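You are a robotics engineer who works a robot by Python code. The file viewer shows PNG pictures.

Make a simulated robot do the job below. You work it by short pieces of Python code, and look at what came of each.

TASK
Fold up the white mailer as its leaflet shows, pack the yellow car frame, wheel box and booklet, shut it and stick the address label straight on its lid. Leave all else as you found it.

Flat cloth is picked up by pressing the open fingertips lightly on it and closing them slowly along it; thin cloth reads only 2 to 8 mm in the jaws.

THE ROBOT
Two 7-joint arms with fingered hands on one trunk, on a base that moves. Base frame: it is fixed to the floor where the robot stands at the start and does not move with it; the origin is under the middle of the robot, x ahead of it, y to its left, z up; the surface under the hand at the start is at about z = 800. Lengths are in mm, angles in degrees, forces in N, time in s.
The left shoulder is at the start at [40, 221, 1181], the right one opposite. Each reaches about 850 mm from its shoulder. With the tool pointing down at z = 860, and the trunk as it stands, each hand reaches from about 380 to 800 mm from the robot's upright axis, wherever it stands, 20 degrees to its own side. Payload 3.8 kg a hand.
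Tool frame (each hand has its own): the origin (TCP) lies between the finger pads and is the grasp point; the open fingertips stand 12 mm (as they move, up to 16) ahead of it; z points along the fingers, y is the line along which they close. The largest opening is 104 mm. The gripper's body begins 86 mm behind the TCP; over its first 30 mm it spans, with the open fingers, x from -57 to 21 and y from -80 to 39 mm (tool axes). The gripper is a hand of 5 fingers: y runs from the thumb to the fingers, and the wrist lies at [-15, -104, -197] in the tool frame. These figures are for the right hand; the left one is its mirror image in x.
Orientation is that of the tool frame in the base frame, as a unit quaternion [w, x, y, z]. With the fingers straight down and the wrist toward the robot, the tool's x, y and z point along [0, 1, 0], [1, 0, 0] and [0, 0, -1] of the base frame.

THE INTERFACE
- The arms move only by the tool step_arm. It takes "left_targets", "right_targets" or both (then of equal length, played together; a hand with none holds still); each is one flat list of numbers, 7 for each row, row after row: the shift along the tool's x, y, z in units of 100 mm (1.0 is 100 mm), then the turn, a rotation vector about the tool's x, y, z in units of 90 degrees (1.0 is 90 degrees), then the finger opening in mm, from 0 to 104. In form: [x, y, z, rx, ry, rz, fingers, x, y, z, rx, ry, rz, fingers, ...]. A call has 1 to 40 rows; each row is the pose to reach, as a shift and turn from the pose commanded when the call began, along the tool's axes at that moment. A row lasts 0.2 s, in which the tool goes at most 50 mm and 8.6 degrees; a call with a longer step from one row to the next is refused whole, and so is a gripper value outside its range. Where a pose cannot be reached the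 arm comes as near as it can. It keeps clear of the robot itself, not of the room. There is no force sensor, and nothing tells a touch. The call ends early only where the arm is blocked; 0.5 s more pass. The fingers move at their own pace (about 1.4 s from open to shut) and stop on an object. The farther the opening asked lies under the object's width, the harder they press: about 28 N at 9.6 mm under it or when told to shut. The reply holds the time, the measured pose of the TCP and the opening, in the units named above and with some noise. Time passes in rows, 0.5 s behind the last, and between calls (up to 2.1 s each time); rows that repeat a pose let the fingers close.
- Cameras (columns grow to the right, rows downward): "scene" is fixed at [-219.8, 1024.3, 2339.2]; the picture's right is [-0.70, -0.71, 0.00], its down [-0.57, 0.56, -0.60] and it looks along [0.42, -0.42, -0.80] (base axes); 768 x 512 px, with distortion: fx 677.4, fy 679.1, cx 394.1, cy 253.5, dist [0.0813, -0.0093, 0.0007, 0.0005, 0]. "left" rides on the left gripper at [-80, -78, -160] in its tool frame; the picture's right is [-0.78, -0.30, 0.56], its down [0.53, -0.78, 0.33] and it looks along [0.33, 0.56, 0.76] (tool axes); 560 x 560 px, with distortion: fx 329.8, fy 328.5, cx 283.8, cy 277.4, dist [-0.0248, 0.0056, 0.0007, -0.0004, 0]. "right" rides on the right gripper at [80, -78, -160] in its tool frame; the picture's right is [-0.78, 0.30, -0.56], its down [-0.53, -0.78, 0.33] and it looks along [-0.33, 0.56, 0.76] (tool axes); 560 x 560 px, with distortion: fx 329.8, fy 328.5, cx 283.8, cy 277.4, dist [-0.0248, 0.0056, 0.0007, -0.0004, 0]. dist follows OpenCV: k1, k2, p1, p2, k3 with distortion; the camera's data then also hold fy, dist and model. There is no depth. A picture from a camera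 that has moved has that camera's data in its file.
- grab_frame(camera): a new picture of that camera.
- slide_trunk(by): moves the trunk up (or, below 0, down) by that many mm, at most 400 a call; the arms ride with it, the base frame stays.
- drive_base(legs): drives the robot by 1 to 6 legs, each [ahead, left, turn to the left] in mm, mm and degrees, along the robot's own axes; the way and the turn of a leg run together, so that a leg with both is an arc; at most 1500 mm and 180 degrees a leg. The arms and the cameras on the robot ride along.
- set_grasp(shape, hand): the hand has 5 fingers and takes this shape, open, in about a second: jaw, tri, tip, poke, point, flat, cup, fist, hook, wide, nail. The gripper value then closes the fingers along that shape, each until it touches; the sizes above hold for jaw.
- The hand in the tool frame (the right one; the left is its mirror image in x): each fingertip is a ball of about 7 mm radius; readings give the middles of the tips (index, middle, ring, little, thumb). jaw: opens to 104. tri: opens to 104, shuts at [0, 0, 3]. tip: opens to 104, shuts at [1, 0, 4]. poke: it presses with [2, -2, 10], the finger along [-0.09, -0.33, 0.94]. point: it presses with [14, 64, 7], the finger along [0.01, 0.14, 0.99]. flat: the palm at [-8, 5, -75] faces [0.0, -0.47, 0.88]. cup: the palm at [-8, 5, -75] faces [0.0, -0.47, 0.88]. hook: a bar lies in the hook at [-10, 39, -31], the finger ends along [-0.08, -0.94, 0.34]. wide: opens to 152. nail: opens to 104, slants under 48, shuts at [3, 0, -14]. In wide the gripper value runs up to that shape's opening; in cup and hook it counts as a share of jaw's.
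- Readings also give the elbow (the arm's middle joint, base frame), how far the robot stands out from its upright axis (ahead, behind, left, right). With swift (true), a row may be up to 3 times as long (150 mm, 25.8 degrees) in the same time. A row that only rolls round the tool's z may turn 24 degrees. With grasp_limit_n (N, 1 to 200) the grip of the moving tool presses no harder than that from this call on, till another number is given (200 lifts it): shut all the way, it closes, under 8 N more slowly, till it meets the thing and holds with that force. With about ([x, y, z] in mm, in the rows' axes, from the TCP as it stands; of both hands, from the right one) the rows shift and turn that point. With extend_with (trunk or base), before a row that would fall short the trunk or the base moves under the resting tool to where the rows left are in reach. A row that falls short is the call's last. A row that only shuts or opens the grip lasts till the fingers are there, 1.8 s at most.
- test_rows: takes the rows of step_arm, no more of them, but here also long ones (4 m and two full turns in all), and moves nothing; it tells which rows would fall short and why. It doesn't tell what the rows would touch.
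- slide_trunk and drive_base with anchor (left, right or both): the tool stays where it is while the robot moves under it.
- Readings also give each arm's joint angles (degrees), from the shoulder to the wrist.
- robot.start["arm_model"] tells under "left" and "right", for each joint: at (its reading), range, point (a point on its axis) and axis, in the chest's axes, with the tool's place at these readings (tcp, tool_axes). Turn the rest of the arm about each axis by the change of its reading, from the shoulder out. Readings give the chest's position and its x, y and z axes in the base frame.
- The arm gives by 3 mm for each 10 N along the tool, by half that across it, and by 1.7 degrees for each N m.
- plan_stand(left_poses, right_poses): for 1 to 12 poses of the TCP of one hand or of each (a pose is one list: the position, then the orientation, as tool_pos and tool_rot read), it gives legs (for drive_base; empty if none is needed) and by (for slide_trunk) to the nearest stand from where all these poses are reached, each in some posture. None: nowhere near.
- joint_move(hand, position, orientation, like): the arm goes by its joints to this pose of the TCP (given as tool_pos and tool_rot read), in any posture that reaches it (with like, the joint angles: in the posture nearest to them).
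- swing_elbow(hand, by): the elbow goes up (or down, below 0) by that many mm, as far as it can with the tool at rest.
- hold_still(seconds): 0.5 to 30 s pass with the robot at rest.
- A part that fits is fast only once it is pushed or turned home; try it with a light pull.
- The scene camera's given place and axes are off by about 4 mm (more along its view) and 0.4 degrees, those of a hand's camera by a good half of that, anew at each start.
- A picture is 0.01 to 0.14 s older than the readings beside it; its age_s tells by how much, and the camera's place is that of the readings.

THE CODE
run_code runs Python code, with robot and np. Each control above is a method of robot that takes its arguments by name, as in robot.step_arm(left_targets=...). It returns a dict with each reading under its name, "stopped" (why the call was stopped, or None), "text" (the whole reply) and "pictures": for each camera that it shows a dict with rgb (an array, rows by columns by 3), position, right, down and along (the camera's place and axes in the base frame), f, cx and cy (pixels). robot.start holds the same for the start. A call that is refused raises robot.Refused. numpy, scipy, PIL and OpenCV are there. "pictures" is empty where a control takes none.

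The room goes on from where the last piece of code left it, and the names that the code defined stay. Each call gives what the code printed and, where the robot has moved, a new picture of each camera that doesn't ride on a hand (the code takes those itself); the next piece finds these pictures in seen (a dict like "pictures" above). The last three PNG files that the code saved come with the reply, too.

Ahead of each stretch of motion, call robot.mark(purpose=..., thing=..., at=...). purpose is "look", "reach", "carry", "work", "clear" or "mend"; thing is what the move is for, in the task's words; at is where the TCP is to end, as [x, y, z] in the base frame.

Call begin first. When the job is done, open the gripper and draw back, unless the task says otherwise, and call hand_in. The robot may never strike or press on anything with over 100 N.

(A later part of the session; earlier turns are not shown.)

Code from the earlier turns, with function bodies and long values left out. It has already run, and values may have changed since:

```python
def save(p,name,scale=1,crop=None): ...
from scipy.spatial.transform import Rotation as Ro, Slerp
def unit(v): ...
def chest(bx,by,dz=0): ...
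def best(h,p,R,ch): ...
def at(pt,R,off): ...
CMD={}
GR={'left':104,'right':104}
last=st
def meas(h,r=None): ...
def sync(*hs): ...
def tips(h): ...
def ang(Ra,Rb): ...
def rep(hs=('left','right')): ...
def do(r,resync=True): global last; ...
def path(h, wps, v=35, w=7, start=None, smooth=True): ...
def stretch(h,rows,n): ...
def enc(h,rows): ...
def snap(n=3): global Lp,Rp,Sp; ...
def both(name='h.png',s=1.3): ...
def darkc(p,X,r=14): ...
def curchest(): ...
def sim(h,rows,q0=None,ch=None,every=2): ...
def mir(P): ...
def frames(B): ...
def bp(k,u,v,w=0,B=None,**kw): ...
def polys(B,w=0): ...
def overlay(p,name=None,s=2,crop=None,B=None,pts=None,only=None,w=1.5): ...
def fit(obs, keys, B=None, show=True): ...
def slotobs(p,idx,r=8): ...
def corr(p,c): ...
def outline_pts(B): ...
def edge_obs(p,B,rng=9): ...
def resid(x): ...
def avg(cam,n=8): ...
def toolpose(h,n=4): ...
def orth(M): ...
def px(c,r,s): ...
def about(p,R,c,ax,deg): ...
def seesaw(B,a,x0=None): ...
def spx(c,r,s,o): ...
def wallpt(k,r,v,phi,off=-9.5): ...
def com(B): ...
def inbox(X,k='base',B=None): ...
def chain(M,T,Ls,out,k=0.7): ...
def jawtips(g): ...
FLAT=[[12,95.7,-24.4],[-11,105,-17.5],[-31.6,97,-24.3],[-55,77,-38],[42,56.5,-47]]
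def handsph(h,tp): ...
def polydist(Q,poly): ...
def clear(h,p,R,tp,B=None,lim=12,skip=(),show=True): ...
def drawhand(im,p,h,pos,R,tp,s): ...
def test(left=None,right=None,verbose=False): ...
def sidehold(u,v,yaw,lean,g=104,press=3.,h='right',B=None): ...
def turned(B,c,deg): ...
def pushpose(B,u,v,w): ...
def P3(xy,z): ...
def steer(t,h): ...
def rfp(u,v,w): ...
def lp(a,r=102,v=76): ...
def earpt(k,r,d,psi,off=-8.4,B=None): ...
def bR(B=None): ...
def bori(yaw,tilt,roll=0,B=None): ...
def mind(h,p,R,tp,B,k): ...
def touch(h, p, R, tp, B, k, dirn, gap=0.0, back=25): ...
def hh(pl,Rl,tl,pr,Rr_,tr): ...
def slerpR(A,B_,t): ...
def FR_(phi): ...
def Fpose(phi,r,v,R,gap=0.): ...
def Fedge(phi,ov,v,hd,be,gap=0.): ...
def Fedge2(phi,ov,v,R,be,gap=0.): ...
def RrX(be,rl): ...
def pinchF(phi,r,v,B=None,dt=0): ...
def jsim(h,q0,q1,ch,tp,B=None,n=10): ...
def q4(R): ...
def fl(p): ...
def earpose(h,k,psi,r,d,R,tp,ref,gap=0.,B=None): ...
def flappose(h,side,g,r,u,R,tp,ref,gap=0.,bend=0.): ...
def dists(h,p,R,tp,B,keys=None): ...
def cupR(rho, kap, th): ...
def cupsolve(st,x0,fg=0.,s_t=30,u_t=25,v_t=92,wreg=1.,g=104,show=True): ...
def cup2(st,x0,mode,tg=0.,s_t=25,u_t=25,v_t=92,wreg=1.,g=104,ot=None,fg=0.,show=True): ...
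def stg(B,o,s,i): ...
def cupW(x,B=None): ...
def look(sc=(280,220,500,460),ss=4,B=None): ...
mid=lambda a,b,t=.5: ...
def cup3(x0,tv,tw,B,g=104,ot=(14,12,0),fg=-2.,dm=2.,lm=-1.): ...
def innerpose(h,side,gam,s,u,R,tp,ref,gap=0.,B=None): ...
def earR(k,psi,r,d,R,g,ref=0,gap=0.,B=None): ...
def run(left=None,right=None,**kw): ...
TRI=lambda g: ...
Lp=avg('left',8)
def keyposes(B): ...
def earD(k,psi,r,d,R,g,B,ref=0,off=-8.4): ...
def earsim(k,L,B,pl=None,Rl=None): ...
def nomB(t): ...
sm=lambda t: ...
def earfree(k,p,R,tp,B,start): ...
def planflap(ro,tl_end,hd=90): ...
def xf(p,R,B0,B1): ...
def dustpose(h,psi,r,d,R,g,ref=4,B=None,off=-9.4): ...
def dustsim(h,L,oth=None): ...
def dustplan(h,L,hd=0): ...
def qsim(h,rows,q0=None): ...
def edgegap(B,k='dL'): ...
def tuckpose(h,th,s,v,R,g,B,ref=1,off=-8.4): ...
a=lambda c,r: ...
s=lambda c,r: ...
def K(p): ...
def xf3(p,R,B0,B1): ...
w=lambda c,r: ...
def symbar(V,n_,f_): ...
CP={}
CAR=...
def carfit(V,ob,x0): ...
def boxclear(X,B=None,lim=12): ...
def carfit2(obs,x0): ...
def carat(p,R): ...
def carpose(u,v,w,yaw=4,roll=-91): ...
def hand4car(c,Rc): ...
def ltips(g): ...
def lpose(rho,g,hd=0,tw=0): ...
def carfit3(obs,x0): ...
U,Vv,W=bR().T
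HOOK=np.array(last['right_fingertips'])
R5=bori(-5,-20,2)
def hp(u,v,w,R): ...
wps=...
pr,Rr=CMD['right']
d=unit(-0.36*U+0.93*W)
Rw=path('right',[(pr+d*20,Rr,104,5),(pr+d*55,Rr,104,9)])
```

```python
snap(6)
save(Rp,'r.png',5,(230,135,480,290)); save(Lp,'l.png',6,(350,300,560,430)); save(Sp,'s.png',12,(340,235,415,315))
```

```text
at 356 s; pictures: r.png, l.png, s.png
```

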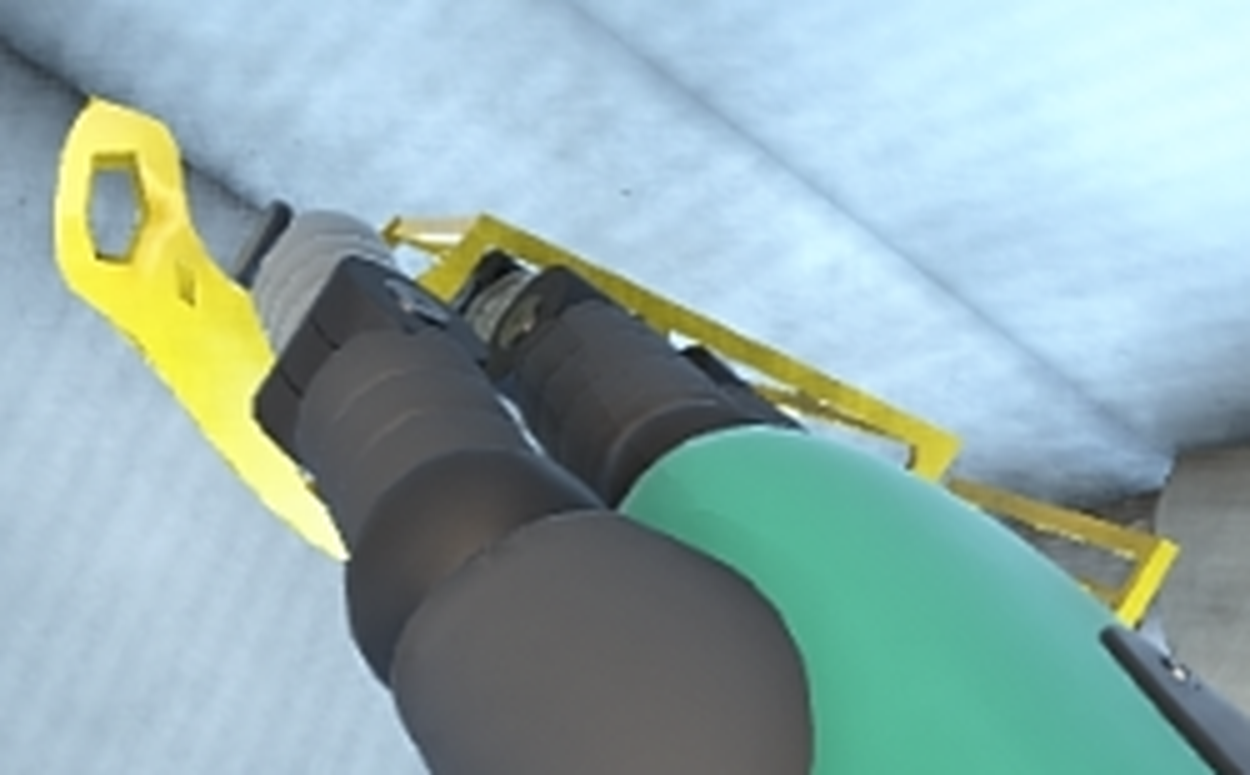

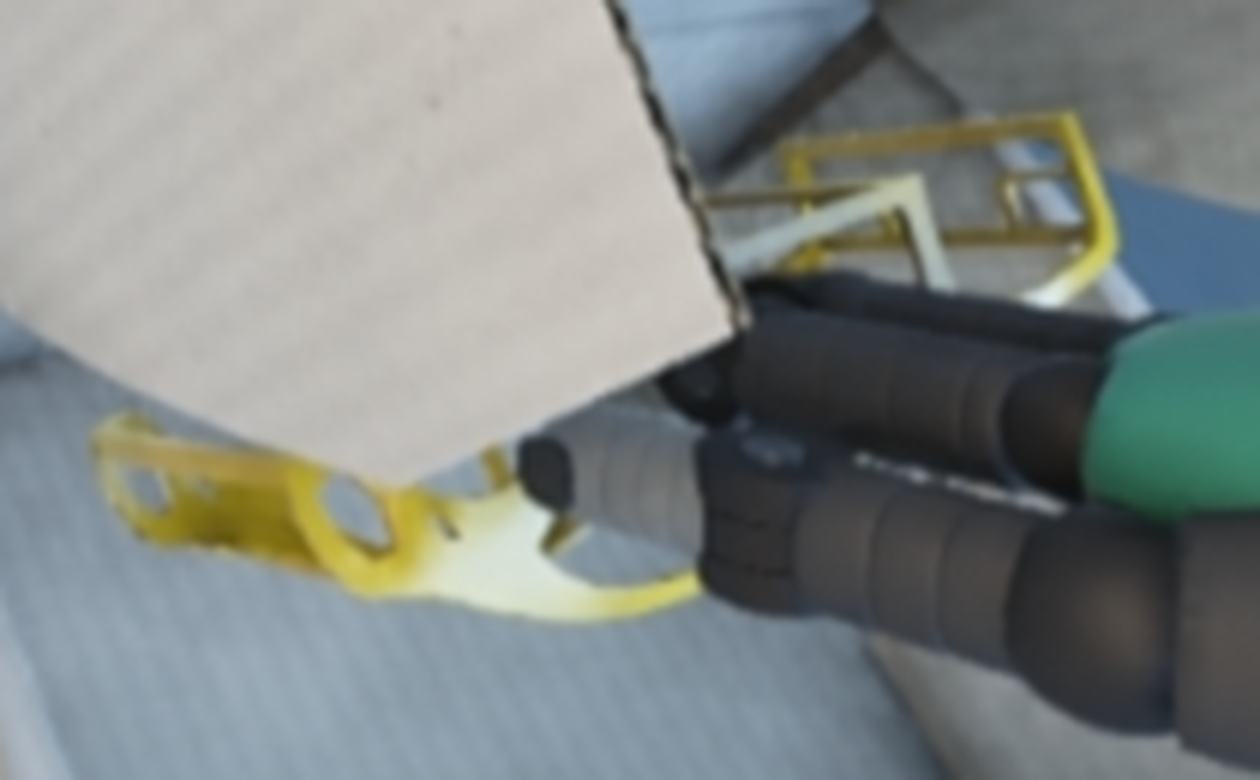

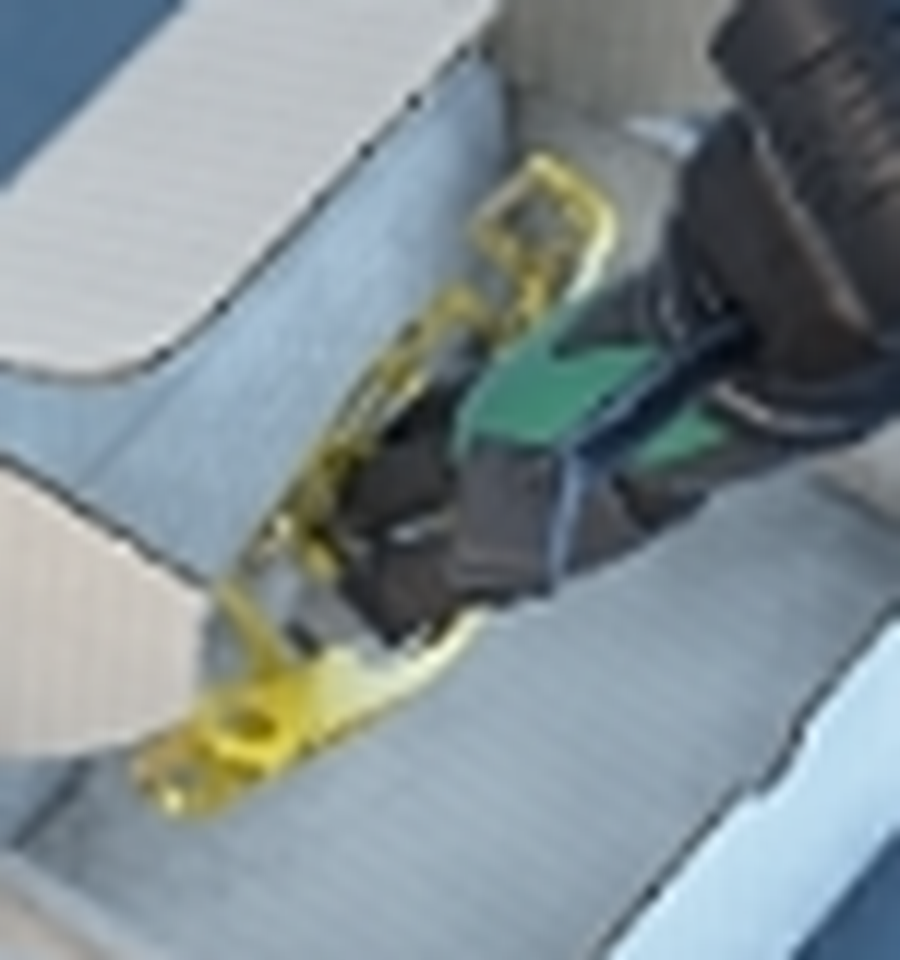

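```python
oR=(230,135);oL=(350,300);oS=(340,235)
CP['noseN']=np.array([-30,-76,4.]);CP['tailN']=np.array([-29,73,4.])
obs=[(Rp,'sillRF',spx(483,220,5,oR)),(Rp,'sillR',spx(393,225,5,oR)),(Rp,'sillFF',spx(953,442,5,oR)),(Rp,'noseF',spx(1172,546,5,oR)),(Rp,'tailF',spx(96,102,5,oR)),
(Lp,'sillFF',spx(915,182,6,oL)),(Lp,'noseF',spx(1068,120,6,oL)),(Lp,'noseN',spx(790,150,6,oL)),(Lp,'tailF',spx(292,462,6,oL)),(Lp,'tailN',spx(100,438,6,oL)),
(Sp,'noseF',spx(540,160,12,oS)),(Sp,'noseN',spx(478,228,12,oS)),(Sp,'sillFF',spx(455,295,12,oS)),(Sp,'tailN',spx(135,770,12,oS))]
p,R=meas('right')
c0,R0_=carpose(60,10,80,0,-115)
ct,cR_,sc_=carfit3(obs,np.r_[c0,Ro.from_matrix(R0_).as_rotvec()])
print('car axes in box',(bR().T@cR_).round(2).tolist(),inbox(ct),inbox(p))
print(inbox(CAR*sc_@cR_.T+ct).round().tolist())
print('tips in car',(tips('right')-ct)@cR_)
TP=np.array(last['right_fingertips'])
S,N=handsph('right',TP)
Xc=((S[:,:3]@R.T+p)-ct)@cR_
for n_,x,r in zip(N,Xc,S[:,3]):
    if n_[:-1] in('index','middle','ring','little') and x[0]<42: print(n_,x,r.round(1))
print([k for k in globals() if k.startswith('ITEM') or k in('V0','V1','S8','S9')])
```

```text
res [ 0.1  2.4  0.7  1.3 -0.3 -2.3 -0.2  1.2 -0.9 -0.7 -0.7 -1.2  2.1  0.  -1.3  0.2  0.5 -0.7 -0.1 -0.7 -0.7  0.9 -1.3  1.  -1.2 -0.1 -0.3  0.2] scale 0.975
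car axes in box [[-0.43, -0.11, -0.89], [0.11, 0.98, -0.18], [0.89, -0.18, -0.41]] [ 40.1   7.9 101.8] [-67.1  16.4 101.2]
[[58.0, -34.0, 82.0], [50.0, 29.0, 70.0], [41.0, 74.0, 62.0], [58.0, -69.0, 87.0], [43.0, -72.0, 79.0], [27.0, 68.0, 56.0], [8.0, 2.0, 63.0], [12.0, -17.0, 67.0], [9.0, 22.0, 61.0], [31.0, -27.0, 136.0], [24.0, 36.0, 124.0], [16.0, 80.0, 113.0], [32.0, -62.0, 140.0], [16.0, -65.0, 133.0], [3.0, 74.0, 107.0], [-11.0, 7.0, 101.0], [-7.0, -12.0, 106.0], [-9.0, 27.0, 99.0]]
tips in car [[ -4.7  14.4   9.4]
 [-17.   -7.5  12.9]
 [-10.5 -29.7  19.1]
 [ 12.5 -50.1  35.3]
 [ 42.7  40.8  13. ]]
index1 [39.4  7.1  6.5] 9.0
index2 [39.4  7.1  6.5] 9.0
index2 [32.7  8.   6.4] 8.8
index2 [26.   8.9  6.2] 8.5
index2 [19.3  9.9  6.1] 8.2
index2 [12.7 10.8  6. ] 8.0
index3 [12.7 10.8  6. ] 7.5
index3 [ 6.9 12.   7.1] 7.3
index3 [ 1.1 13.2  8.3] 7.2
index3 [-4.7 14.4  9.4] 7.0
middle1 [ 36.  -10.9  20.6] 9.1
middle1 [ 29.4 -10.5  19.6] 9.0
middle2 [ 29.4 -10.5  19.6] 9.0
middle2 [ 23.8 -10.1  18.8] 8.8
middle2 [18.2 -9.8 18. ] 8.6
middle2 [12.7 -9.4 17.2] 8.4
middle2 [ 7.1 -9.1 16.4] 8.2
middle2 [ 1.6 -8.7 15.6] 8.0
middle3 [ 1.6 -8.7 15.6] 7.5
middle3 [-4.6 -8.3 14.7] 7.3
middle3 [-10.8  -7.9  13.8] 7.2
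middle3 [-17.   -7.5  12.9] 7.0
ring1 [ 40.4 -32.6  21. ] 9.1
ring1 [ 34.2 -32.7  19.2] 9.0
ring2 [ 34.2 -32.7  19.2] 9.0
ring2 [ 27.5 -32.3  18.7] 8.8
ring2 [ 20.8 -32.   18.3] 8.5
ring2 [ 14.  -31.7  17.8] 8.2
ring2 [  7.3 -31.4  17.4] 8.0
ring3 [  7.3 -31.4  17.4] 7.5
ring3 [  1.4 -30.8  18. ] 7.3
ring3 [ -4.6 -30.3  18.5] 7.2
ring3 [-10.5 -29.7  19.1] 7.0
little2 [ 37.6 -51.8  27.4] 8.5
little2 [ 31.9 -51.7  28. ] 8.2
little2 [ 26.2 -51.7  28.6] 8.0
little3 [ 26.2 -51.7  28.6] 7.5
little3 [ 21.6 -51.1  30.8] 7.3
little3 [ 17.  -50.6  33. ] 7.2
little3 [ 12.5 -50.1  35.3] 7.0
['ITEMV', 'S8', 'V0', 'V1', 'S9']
at 356 s; pictures: none, as the robot has not moved
```

```python
p,R=meas('right');carT=(R.T@(ct-p),R.T@cR_)
for tau in (28,32,36):
  for ut in (25,35):
    R6=bori(-5,-tau,6)
    p6=bp('base',ut,-4,0)-R6@np.array(FLAT[1]);X=carat(p6,R6);p6=p6+W*(26-inbox(X)[:,2].min());X=inbox(carat(p6,R6))
    print(tau,ut,inbox(p6).round(),X.min(0).round(),X.max(0).round(),(bR().T@R6@carT[1]).round(2)[2],clear('right',p6,R6,FLAT,lim=30,show=False),inbox(HOOK[1]@R6.T+p6).round(),inbox(FLAT[1]@R6.T+p6).round(),qsim('right',path('right',[(p6,R6,104,10)])))
```

```text
28 25 [-75.  12.  80.] [-20. -74.  26.] [48. 78. 99.] [ 0.9 -0.1 -0.3] {} [-40.  -1.  71.] [25. -4. 45.] ('emax 0 mmin 34 dq 3', array([ 89.,  12., -94.,  78.,  79., -74.,  64.]))
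28 35 [-65.  12.  80.] [-10. -74.  26.] [58. 78. 99.] [ 0.9 -0.1 -0.3] {'tuck': ('wrist', 21)} [-30.  -1.  71.] [35. -4. 45.] ('emax 0 mmin 34 dq 3', array([ 89.,  11., -94.,  75.,  79., -74.,  62.]))
32 25 [-72.  11.  85.] [-18. -74.  26.] [48. 78. 96.] [ 1.  -0.1 -0.2] {'tuck': ('wrist', 15)} [-38.  -1.  74.] [25. -4. 43.] ('emax 0 mmin 33 dq 6', array([ 90.,  10., -95.,  73.,  85., -75.,  60.]))
32 35 [-62.  11.  85.] [ -8. -74.  26.] [58. 78. 96.] [ 1.  -0.1 -0.2] {'tuck': ('wrist', 5)} [-28.  -1.  74.] [35. -4. 43.] ('emax 0 mmin 32 dq 7', array([ 90.,   9., -94.,  69.,  85., -75.,  58.]))
36 25 [-69.  10.  90.] [-16. -74.  26.] [48. 77. 94.] [ 1.  -0.1 -0.2] {'tuck': ('wrist', 0)} [-35.  -2.  76.] [25. -4. 42.] ('emax 0 mmin 31 dq 6', array([ 89.,   8., -93.,  67.,  88., -78.,  55.]))
36 35 [-59.  10.  90.] [ -6. -74.  26.] [58. 77. 94.] [ 1.  -0.1 -0.2] {'tuck': ('flange', -9)} [-25.  -2.  76.] [35. -4. 42.] ('emax 0 mmin 29 dq 7', array([ 89.,   6., -92.,  63.,  88., -79.,  53.]))
at 356 s; pictures: none, as the robot has not moved
```

```python
R6=bori(-5,-31,6)
p6=bp('base',28,-4,0)-R6@np.array(FLAT[1]);p6=p6+W*(26-inbox(carat(p6,R6))[:,2].min())
Rw=path('right',[(p6,R6,104,7)],w=3)
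robot.mark(purpose='mend',thing='yellow car frame',at=p6.tolist())
if test(None,Rw) and run(None,Rw):
    snap(1);save(Lp,'l0.png',4,(300,300,560,560))
    do(robot.set_grasp(shape='hook',hand='right'),False);GR['right']=104
    rep();print(last['right_fingertips'],last['right_opening'])
snap(3)
snap(4);save(Rp,'r.png',2); save(Lp,'l.png',4,(300,300,560,560))
```

```text
right 4 rows: every row is in reach
t 357.6 stopped None base [-52.0, 281.6, 0.7] chest [-48.8, 282.9, 1185.7]
  left [516.1 543.  970.7] dev [-1.2  1.5 -0.1] 0.2deg open 98.2 q [ 61.  76. -66. 100. 104. -25.  36.] elb [  72.  784. 1138.]
  right [437.7 359.5 885.7] dev [-1.5  1.9  0.6] 0.3deg open 96.0 q [ 93.  10. -99.  74.  88. -72.  61.] elb [ 283.   44. 1163.]
t 358.7 stopped None base [-52.0, 281.6, 0.7] chest [-48.9, 282.9, 1185.7]
  left [515.9 543.  970.7] dev [-1.4  1.5 -0.1] 0.2deg open 98.2 q [ 61.  76. -66. 100. 104. -25.  36.] elb [  72.  784. 1138.]
  right [437.8 359.4 886. ] dev [-1.4  1.8  0.9] 0.3deg open 40.1 q [ 93.  10. -99.  74.  88. -72.  61.] elb [ 283.   44. 1163.]
[[8.7, 36.6, -14.7], [-9.5, 39.3, -9.0], [-29.5, 37.0, -13.0], [-47.7, 25.9, -27.9], [49.0, 48.8, -42.8]] 40.1
at 359 s; pictures: scene, l0.png, r.png, l.png
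```

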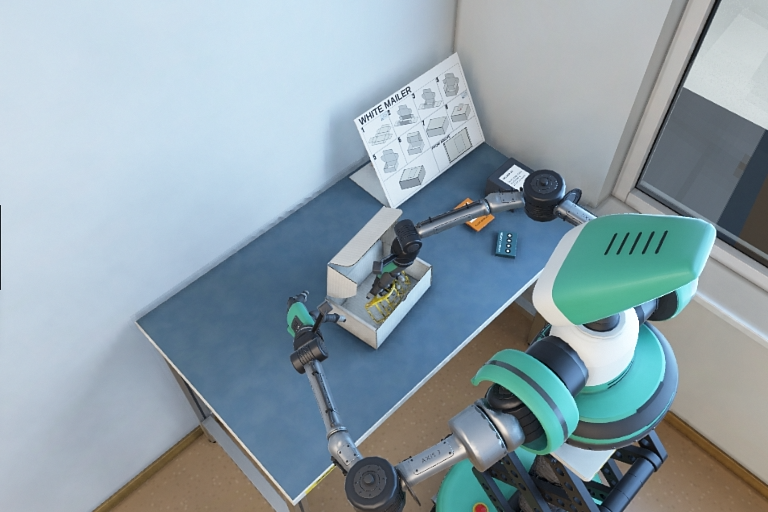

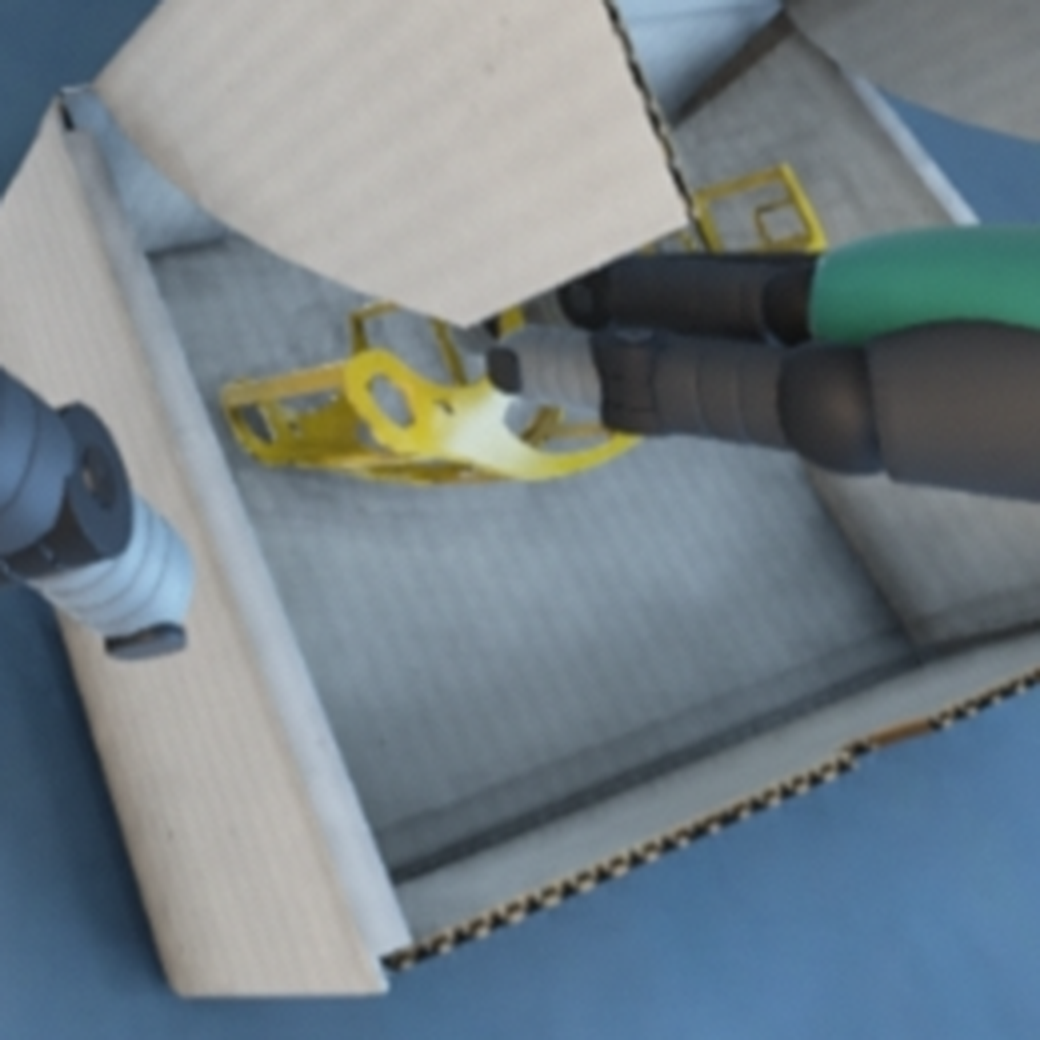

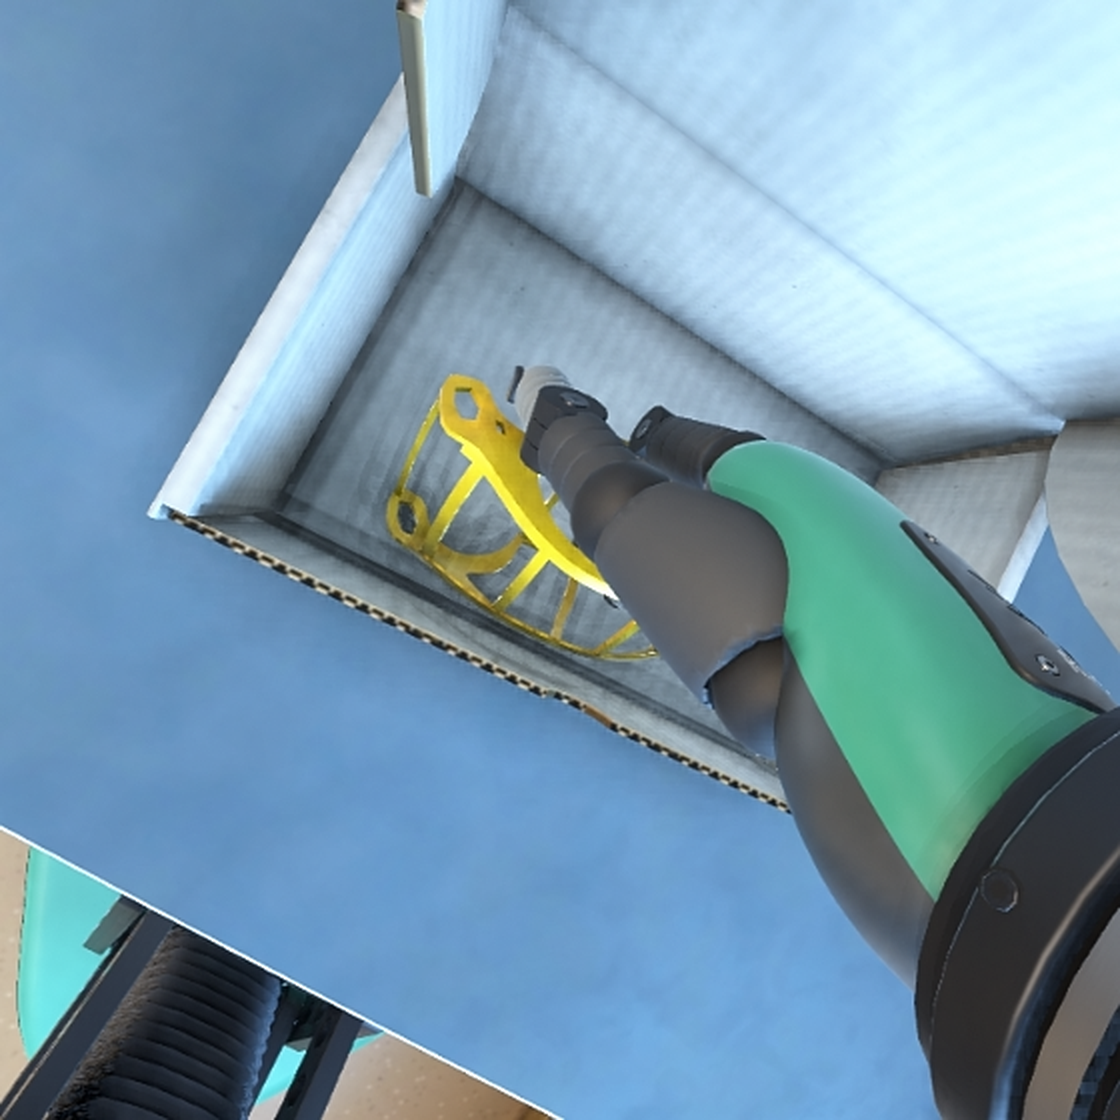

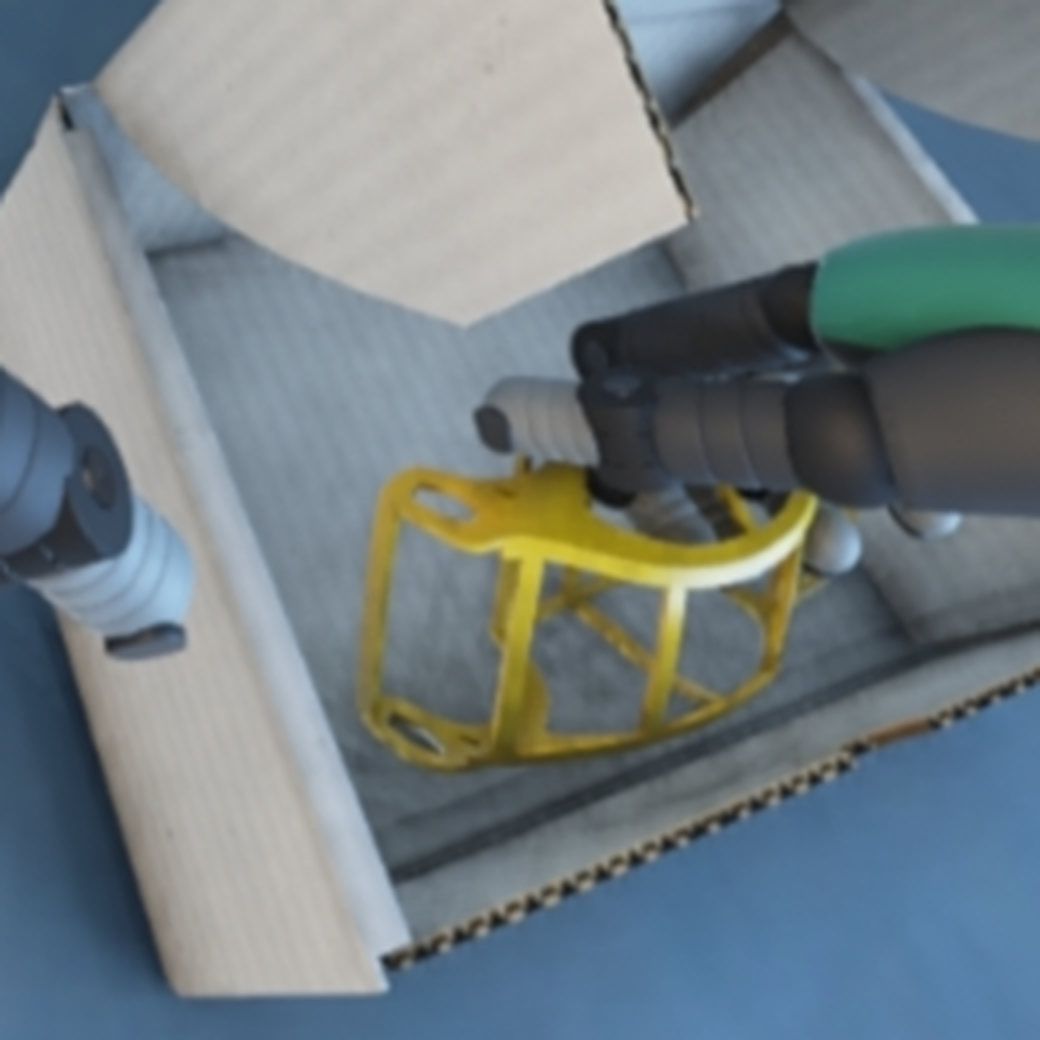

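```python
oL=(300,300)
obs=[(Rp,'rrF',px(547,553,2)),(Rp,'rrN',px(497,608,2)),(Rp,'bootF',px(476,465,2)),(Rp,'bootN',px(428,552,2)),(Rp,'sillR',px(526,540,2)),(Rp,'Bbot',px(575,583,2)),(Rp,'Btop',px(557,640,2)),(Rp,'frN',px(605,655,2)),(Rp,'tailF',px(443,380,2)),(Rp,'tailN',px(398,492,2)),
(Lp,'rrF',spx(678,578,4,oL)),(Lp,'rrN',spx(650,735,4,oL)),(Lp,'bootF',spx(532,548,4,oL)),(Lp,'bootN',spx(505,752,4,oL)),(Lp,'Btop',spx(722,708,4,oL)),(Lp,'Bbot',spx(570,600,4,oL)),(Lp,'tailF',spx(392,485,4,oL)),(Lp,'tailN',spx(368,718,4,oL))]
p,R=meas('right')
c0,R0_=carpose(-20,10,40,0,-55)
ct,cR_,sc_=carfit3(obs,np.r_[c0,Ro.from_matrix(R0_).as_rotvec()])
print('car axes in box',(bR().T@cR_).round(2).tolist(),inbox(ct),inbox(p))
print(inbox(CAR*sc_@cR_.T+ct).round().tolist())
print('tips in car',((HOOK@R.T+p)-ct)@cR_)
S,N=handsph('right',HOOK)
Xc=((S[:,:3]@R.T+p)-ct)@cR_
for n_,x,r in zip(N,Xc,S[:,3]):
    if n_[:-1] in('index','middle','ring','little') and x[0]<42: print(n_,x,r.round(1))
save(Lp,'l.png',8,(420,380,550,480))
```

```text
res [ 0.1 -0.2 -0.7  1.7  1.5  2.5  0.5  2.4 -3.4  2.2  3.  -7.1  1.5  2.2 -7.4 -2.7  4.  -2.6 -0.9  1.2 -0.4  0.1  0.6 -1.1 -0.6  2.6  1.1 -1.   2.6 -2.2  3.1
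 -0.8 -3.6  0.5 -1.9  0.2] scale 1.000
car axes in box [[0.63, -0.09, -0.77], [0.03, 1.0, -0.09], [0.78, 0.03, 0.63]] [-18.7   6.8  53.6] [-71.1  13.4  84.7]
[[-35.0, -34.0, 28.0], [-40.0, 32.0, 30.0], [-46.0, 78.0, 36.0], [-34.0, -70.0, 31.0], [-49.0, -72.0, 41.0], [-58.0, 74.0, 46.0], [-69.0, 7.0, 66.0], [-66.0, -13.0, 64.0], [-68.0, 27.0, 64.0], [4.0, -32.0, 76.0], [-1.0, 34.0, 78.0], [-10.0, 80.0, 81.0], [4.0, -68.0, 77.0], [-10.0, -70.0, 89.0], [-22.0, 76.0, 91.0], [-42.0, 8.0, 100.0], [-38.0, -11.0, 99.0], [-40.0, 29.0, 98.0]]
tips in car [[ 13.6  13.8  29. ]
 [  4.4  -4.   26.8]
 [  6.1 -21.1  32.6]
 [ 15.1 -39.3  46.9]
 [ 47.6  48.6  13.9]]
index2 [41.2  7.4  8.6] 8.8
index2 [34.7  8.6 10.1] 8.5
index2 [28.2  9.8 11.7] 8.2
index2 [21.7 11.  13.2] 8.0
index3 [21.7 11.  13.2] 7.5
index3 [19.  11.9 18.4] 7.3
index3 [16.3 12.9 23.7] 7.2
index3 [13.6 13.8 29. ] 7.0
middle1 [ 40.1 -12.    6.9] 9.0
middle2 [ 40.1 -12.    6.9] 9.0
middle2 [ 33.6 -10.7   8.2] 8.8
middle2 [27.1 -9.5  9.4] 8.5
middle2 [20.7 -8.2 10.7] 8.2
middle2 [14.2 -7.  12. ] 8.0
middle3 [14.2 -7.  12. ] 7.5
middle3 [10.9 -6.  16.9] 7.3
middle3 [ 7.7 -5.  21.8] 7.2
middle3 [ 4.4 -4.  26.8] 7.0
ring1 [ 40.  -29.3  10.7] 9.0
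ring2 [ 40.  -29.3  10.7] 9.0
ring2 [ 33.6 -27.9  12.2] 8.8
ring2 [ 27.2 -26.5  13.7] 8.5
ring2 [ 20.8 -25.1  15.3] 8.2
ring2 [ 14.4 -23.7  16.8] 8.0
ring3 [ 14.4 -23.7  16.8] 7.5
ring3 [ 11.6 -22.8  22.1] 7.3
ring3 [  8.8 -21.9  27.3] 7.2
ring3 [  6.1 -21.1  32.6] 7.0
little2 [ 37.2 -45.   28.2] 8.8
little2 [ 31.8 -43.8  29.8] 8.5
little2 [ 26.3 -42.6  31.3] 8.2
little2 [ 20.9 -41.4  32.9] 8.0
little3 [ 20.9 -41.4  32.9] 7.5
little3 [ 19.  -40.7  37.5] 7.3
little3 [ 17.  -40.   42.2] 7.2
little3 [ 15.1 -39.3  46.9] 7.0
at 359 s; pictures: l.png
```

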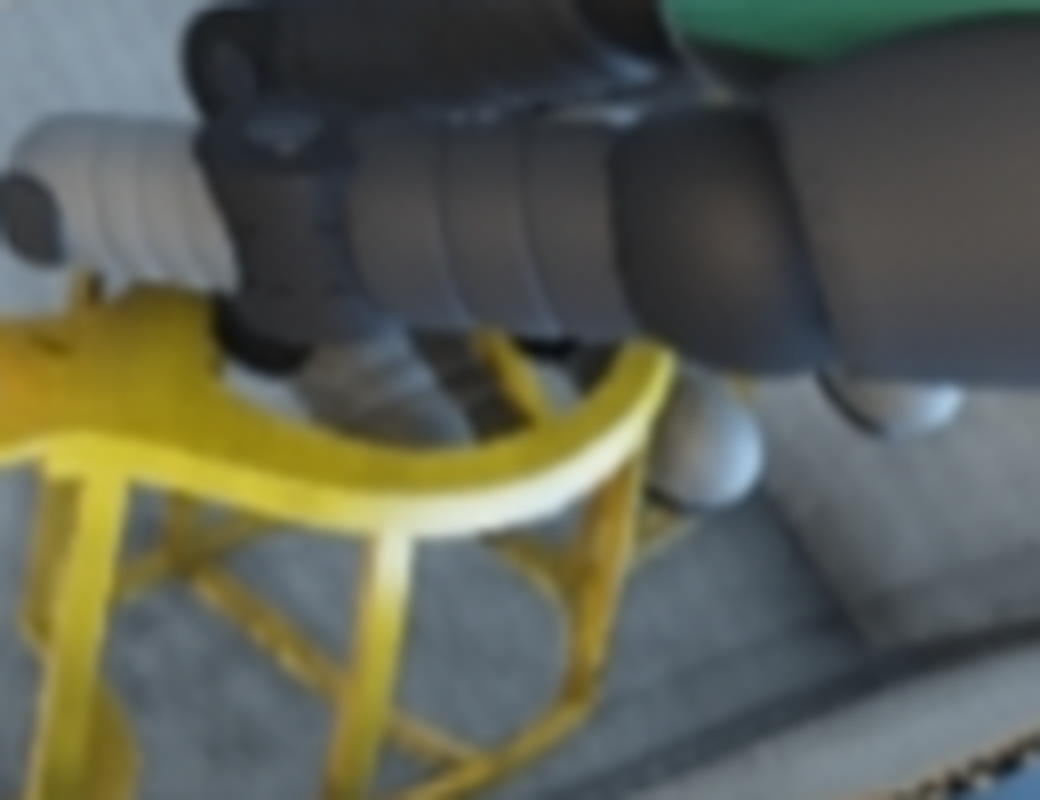

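```python
pr,Rr=CMD['right']
p7=pr+W*7
clear('right',p7,Rr,FLAT,lim=30)
robot.mark(purpose='mend',thing='yellow car frame',at=p7.tolist())
run(None,path('right',[(p7,Rr,104,7)]))
do(robot.set_grasp(shape='flat',hand='right'),False);GR['right']=104
rep();print(last['right_fingertips'],last['right_opening'])
snap(3)
snap(4);save(Rp,'r.png',2); save(Lp,'l.png',4,(300,300,560,560));save(Sp,'s.png',7,(315,195,445,350))
```

```text
{'tuck': ('flange', 18)}
t 359.9 stopped None base [-52.0, 281.6, 0.7] chest [-49.0, 282.9, 1185.7]
  left [515.9 543.  970.7] dev [-1.4  1.5 -0.1] 0.2deg open 98.2 q [ 61.  76. -66. 100. 104. -25.  36.] elb [  72.  784. 1138.]
  right [437.2 358.5 893.6] dev [-2.   0.9  1.5] 0.2deg open 39.8 q [ 94.  10. -98.  73.  88. -73.  61.] elb [ 287.   44. 1166.]
t 360.8 stopped None base [-52.0, 281.6, 0.7] chest [-48.9, 282.9, 1185.7]
  left [516.  543.  970.7] dev [-1.3  1.5 -0.1] 0.2deg open 98.2 q [ 61.  76. -66. 100. 104. -25.  36.] elb [  72.  784. 1138.]
  right [437.2 358.4 893.3] dev [-2.   0.8  1.2] 0.4deg open 96.1 q [ 94.  10. -98.  73.  88. -73.  61.] elb [ 287.   44. 1166.]
[[12.0, 93.9, -22.6], [-11.2, 101.9, -14.6], [-31.0, 93.2, -18.7], [-53.8, 69.1, -30.3], [40.8, 56.1, -46.9]] 96.1
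at 362 s; pictures: scene, r.png, l.png, s.png
```

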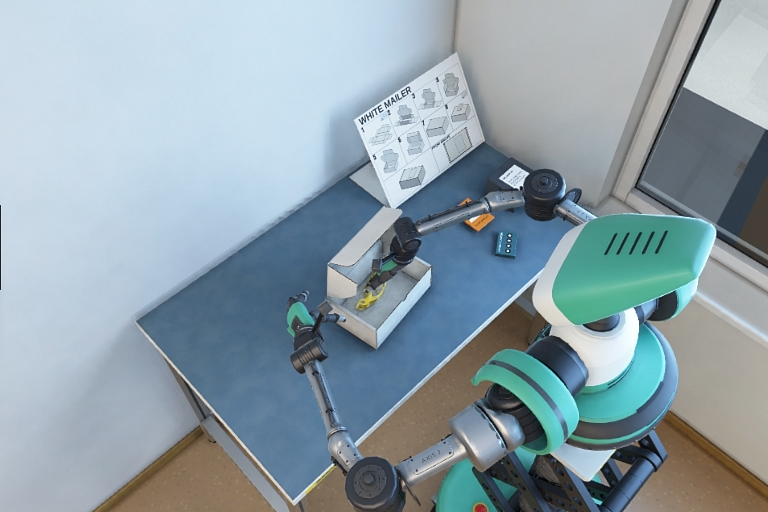

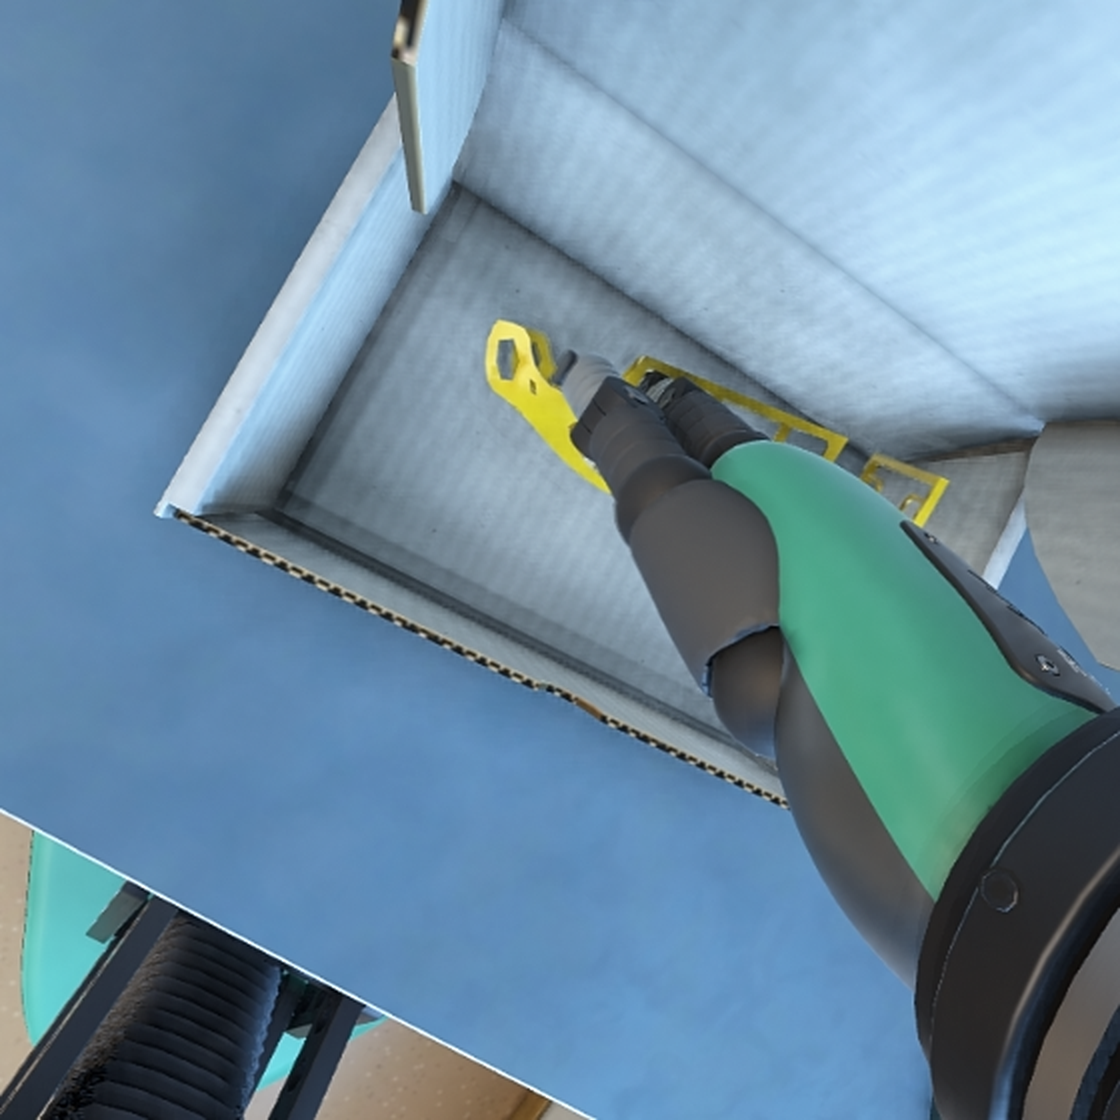

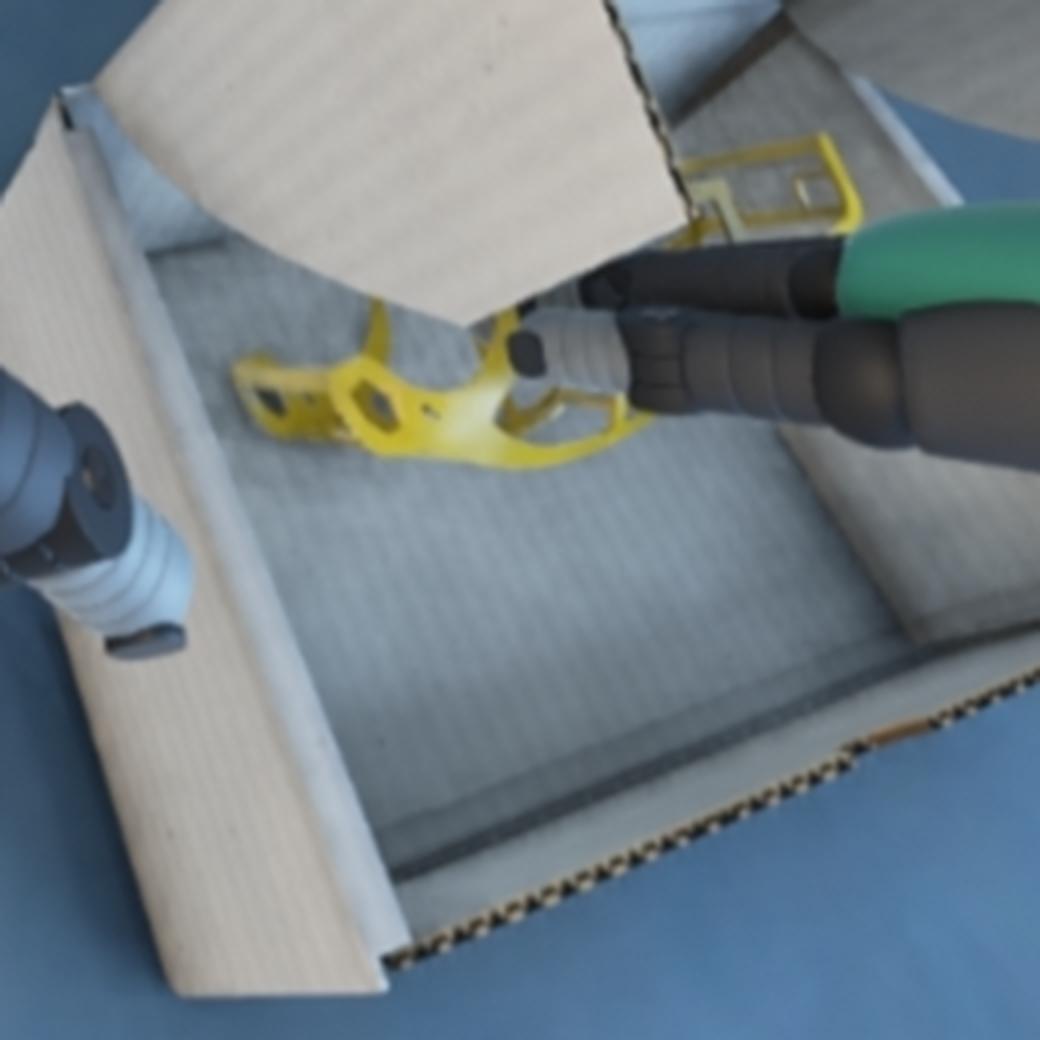

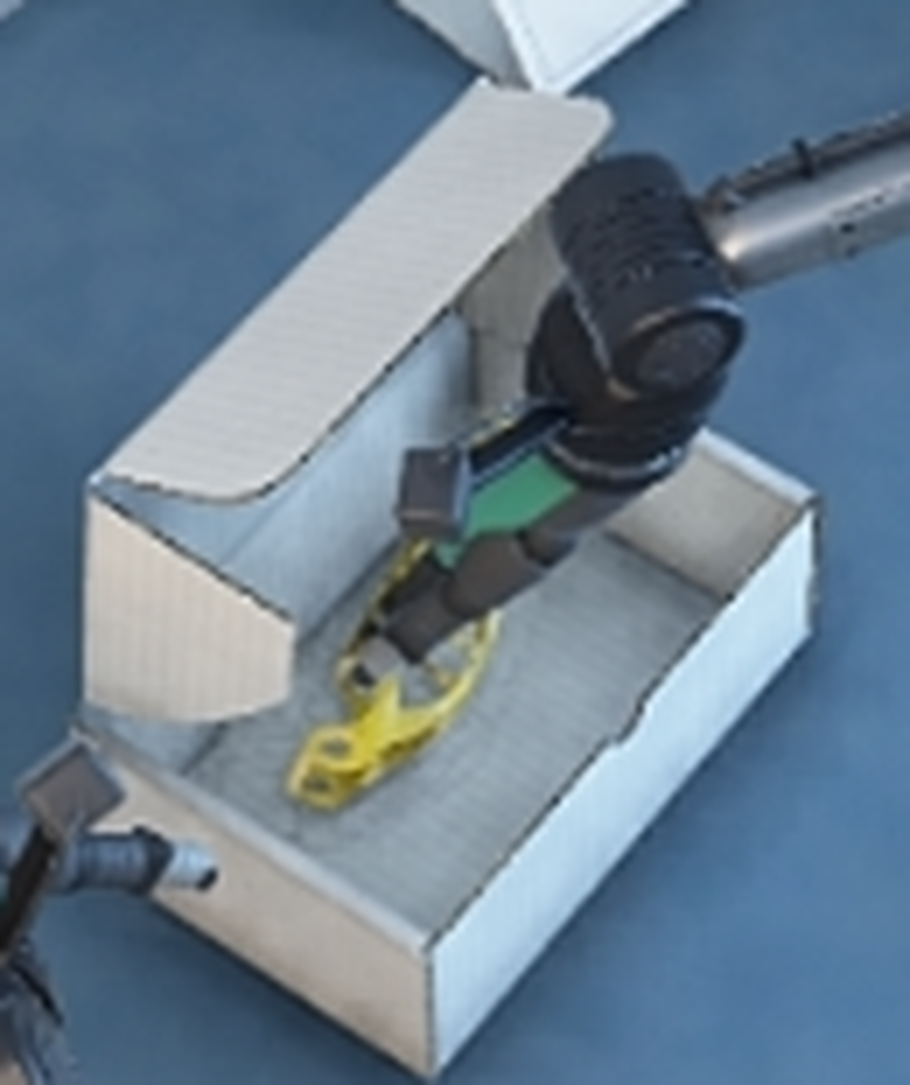

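```python
snap(6)
save(Rp,'r.png',5,(230,135,480,290)); save(Lp,'l.png',6,(340,310,550,440)); save(Sp,'s.png',12,(340,245,415,325))
```

```text
at 362 s; pictures: r.png, l.png, s.png
```

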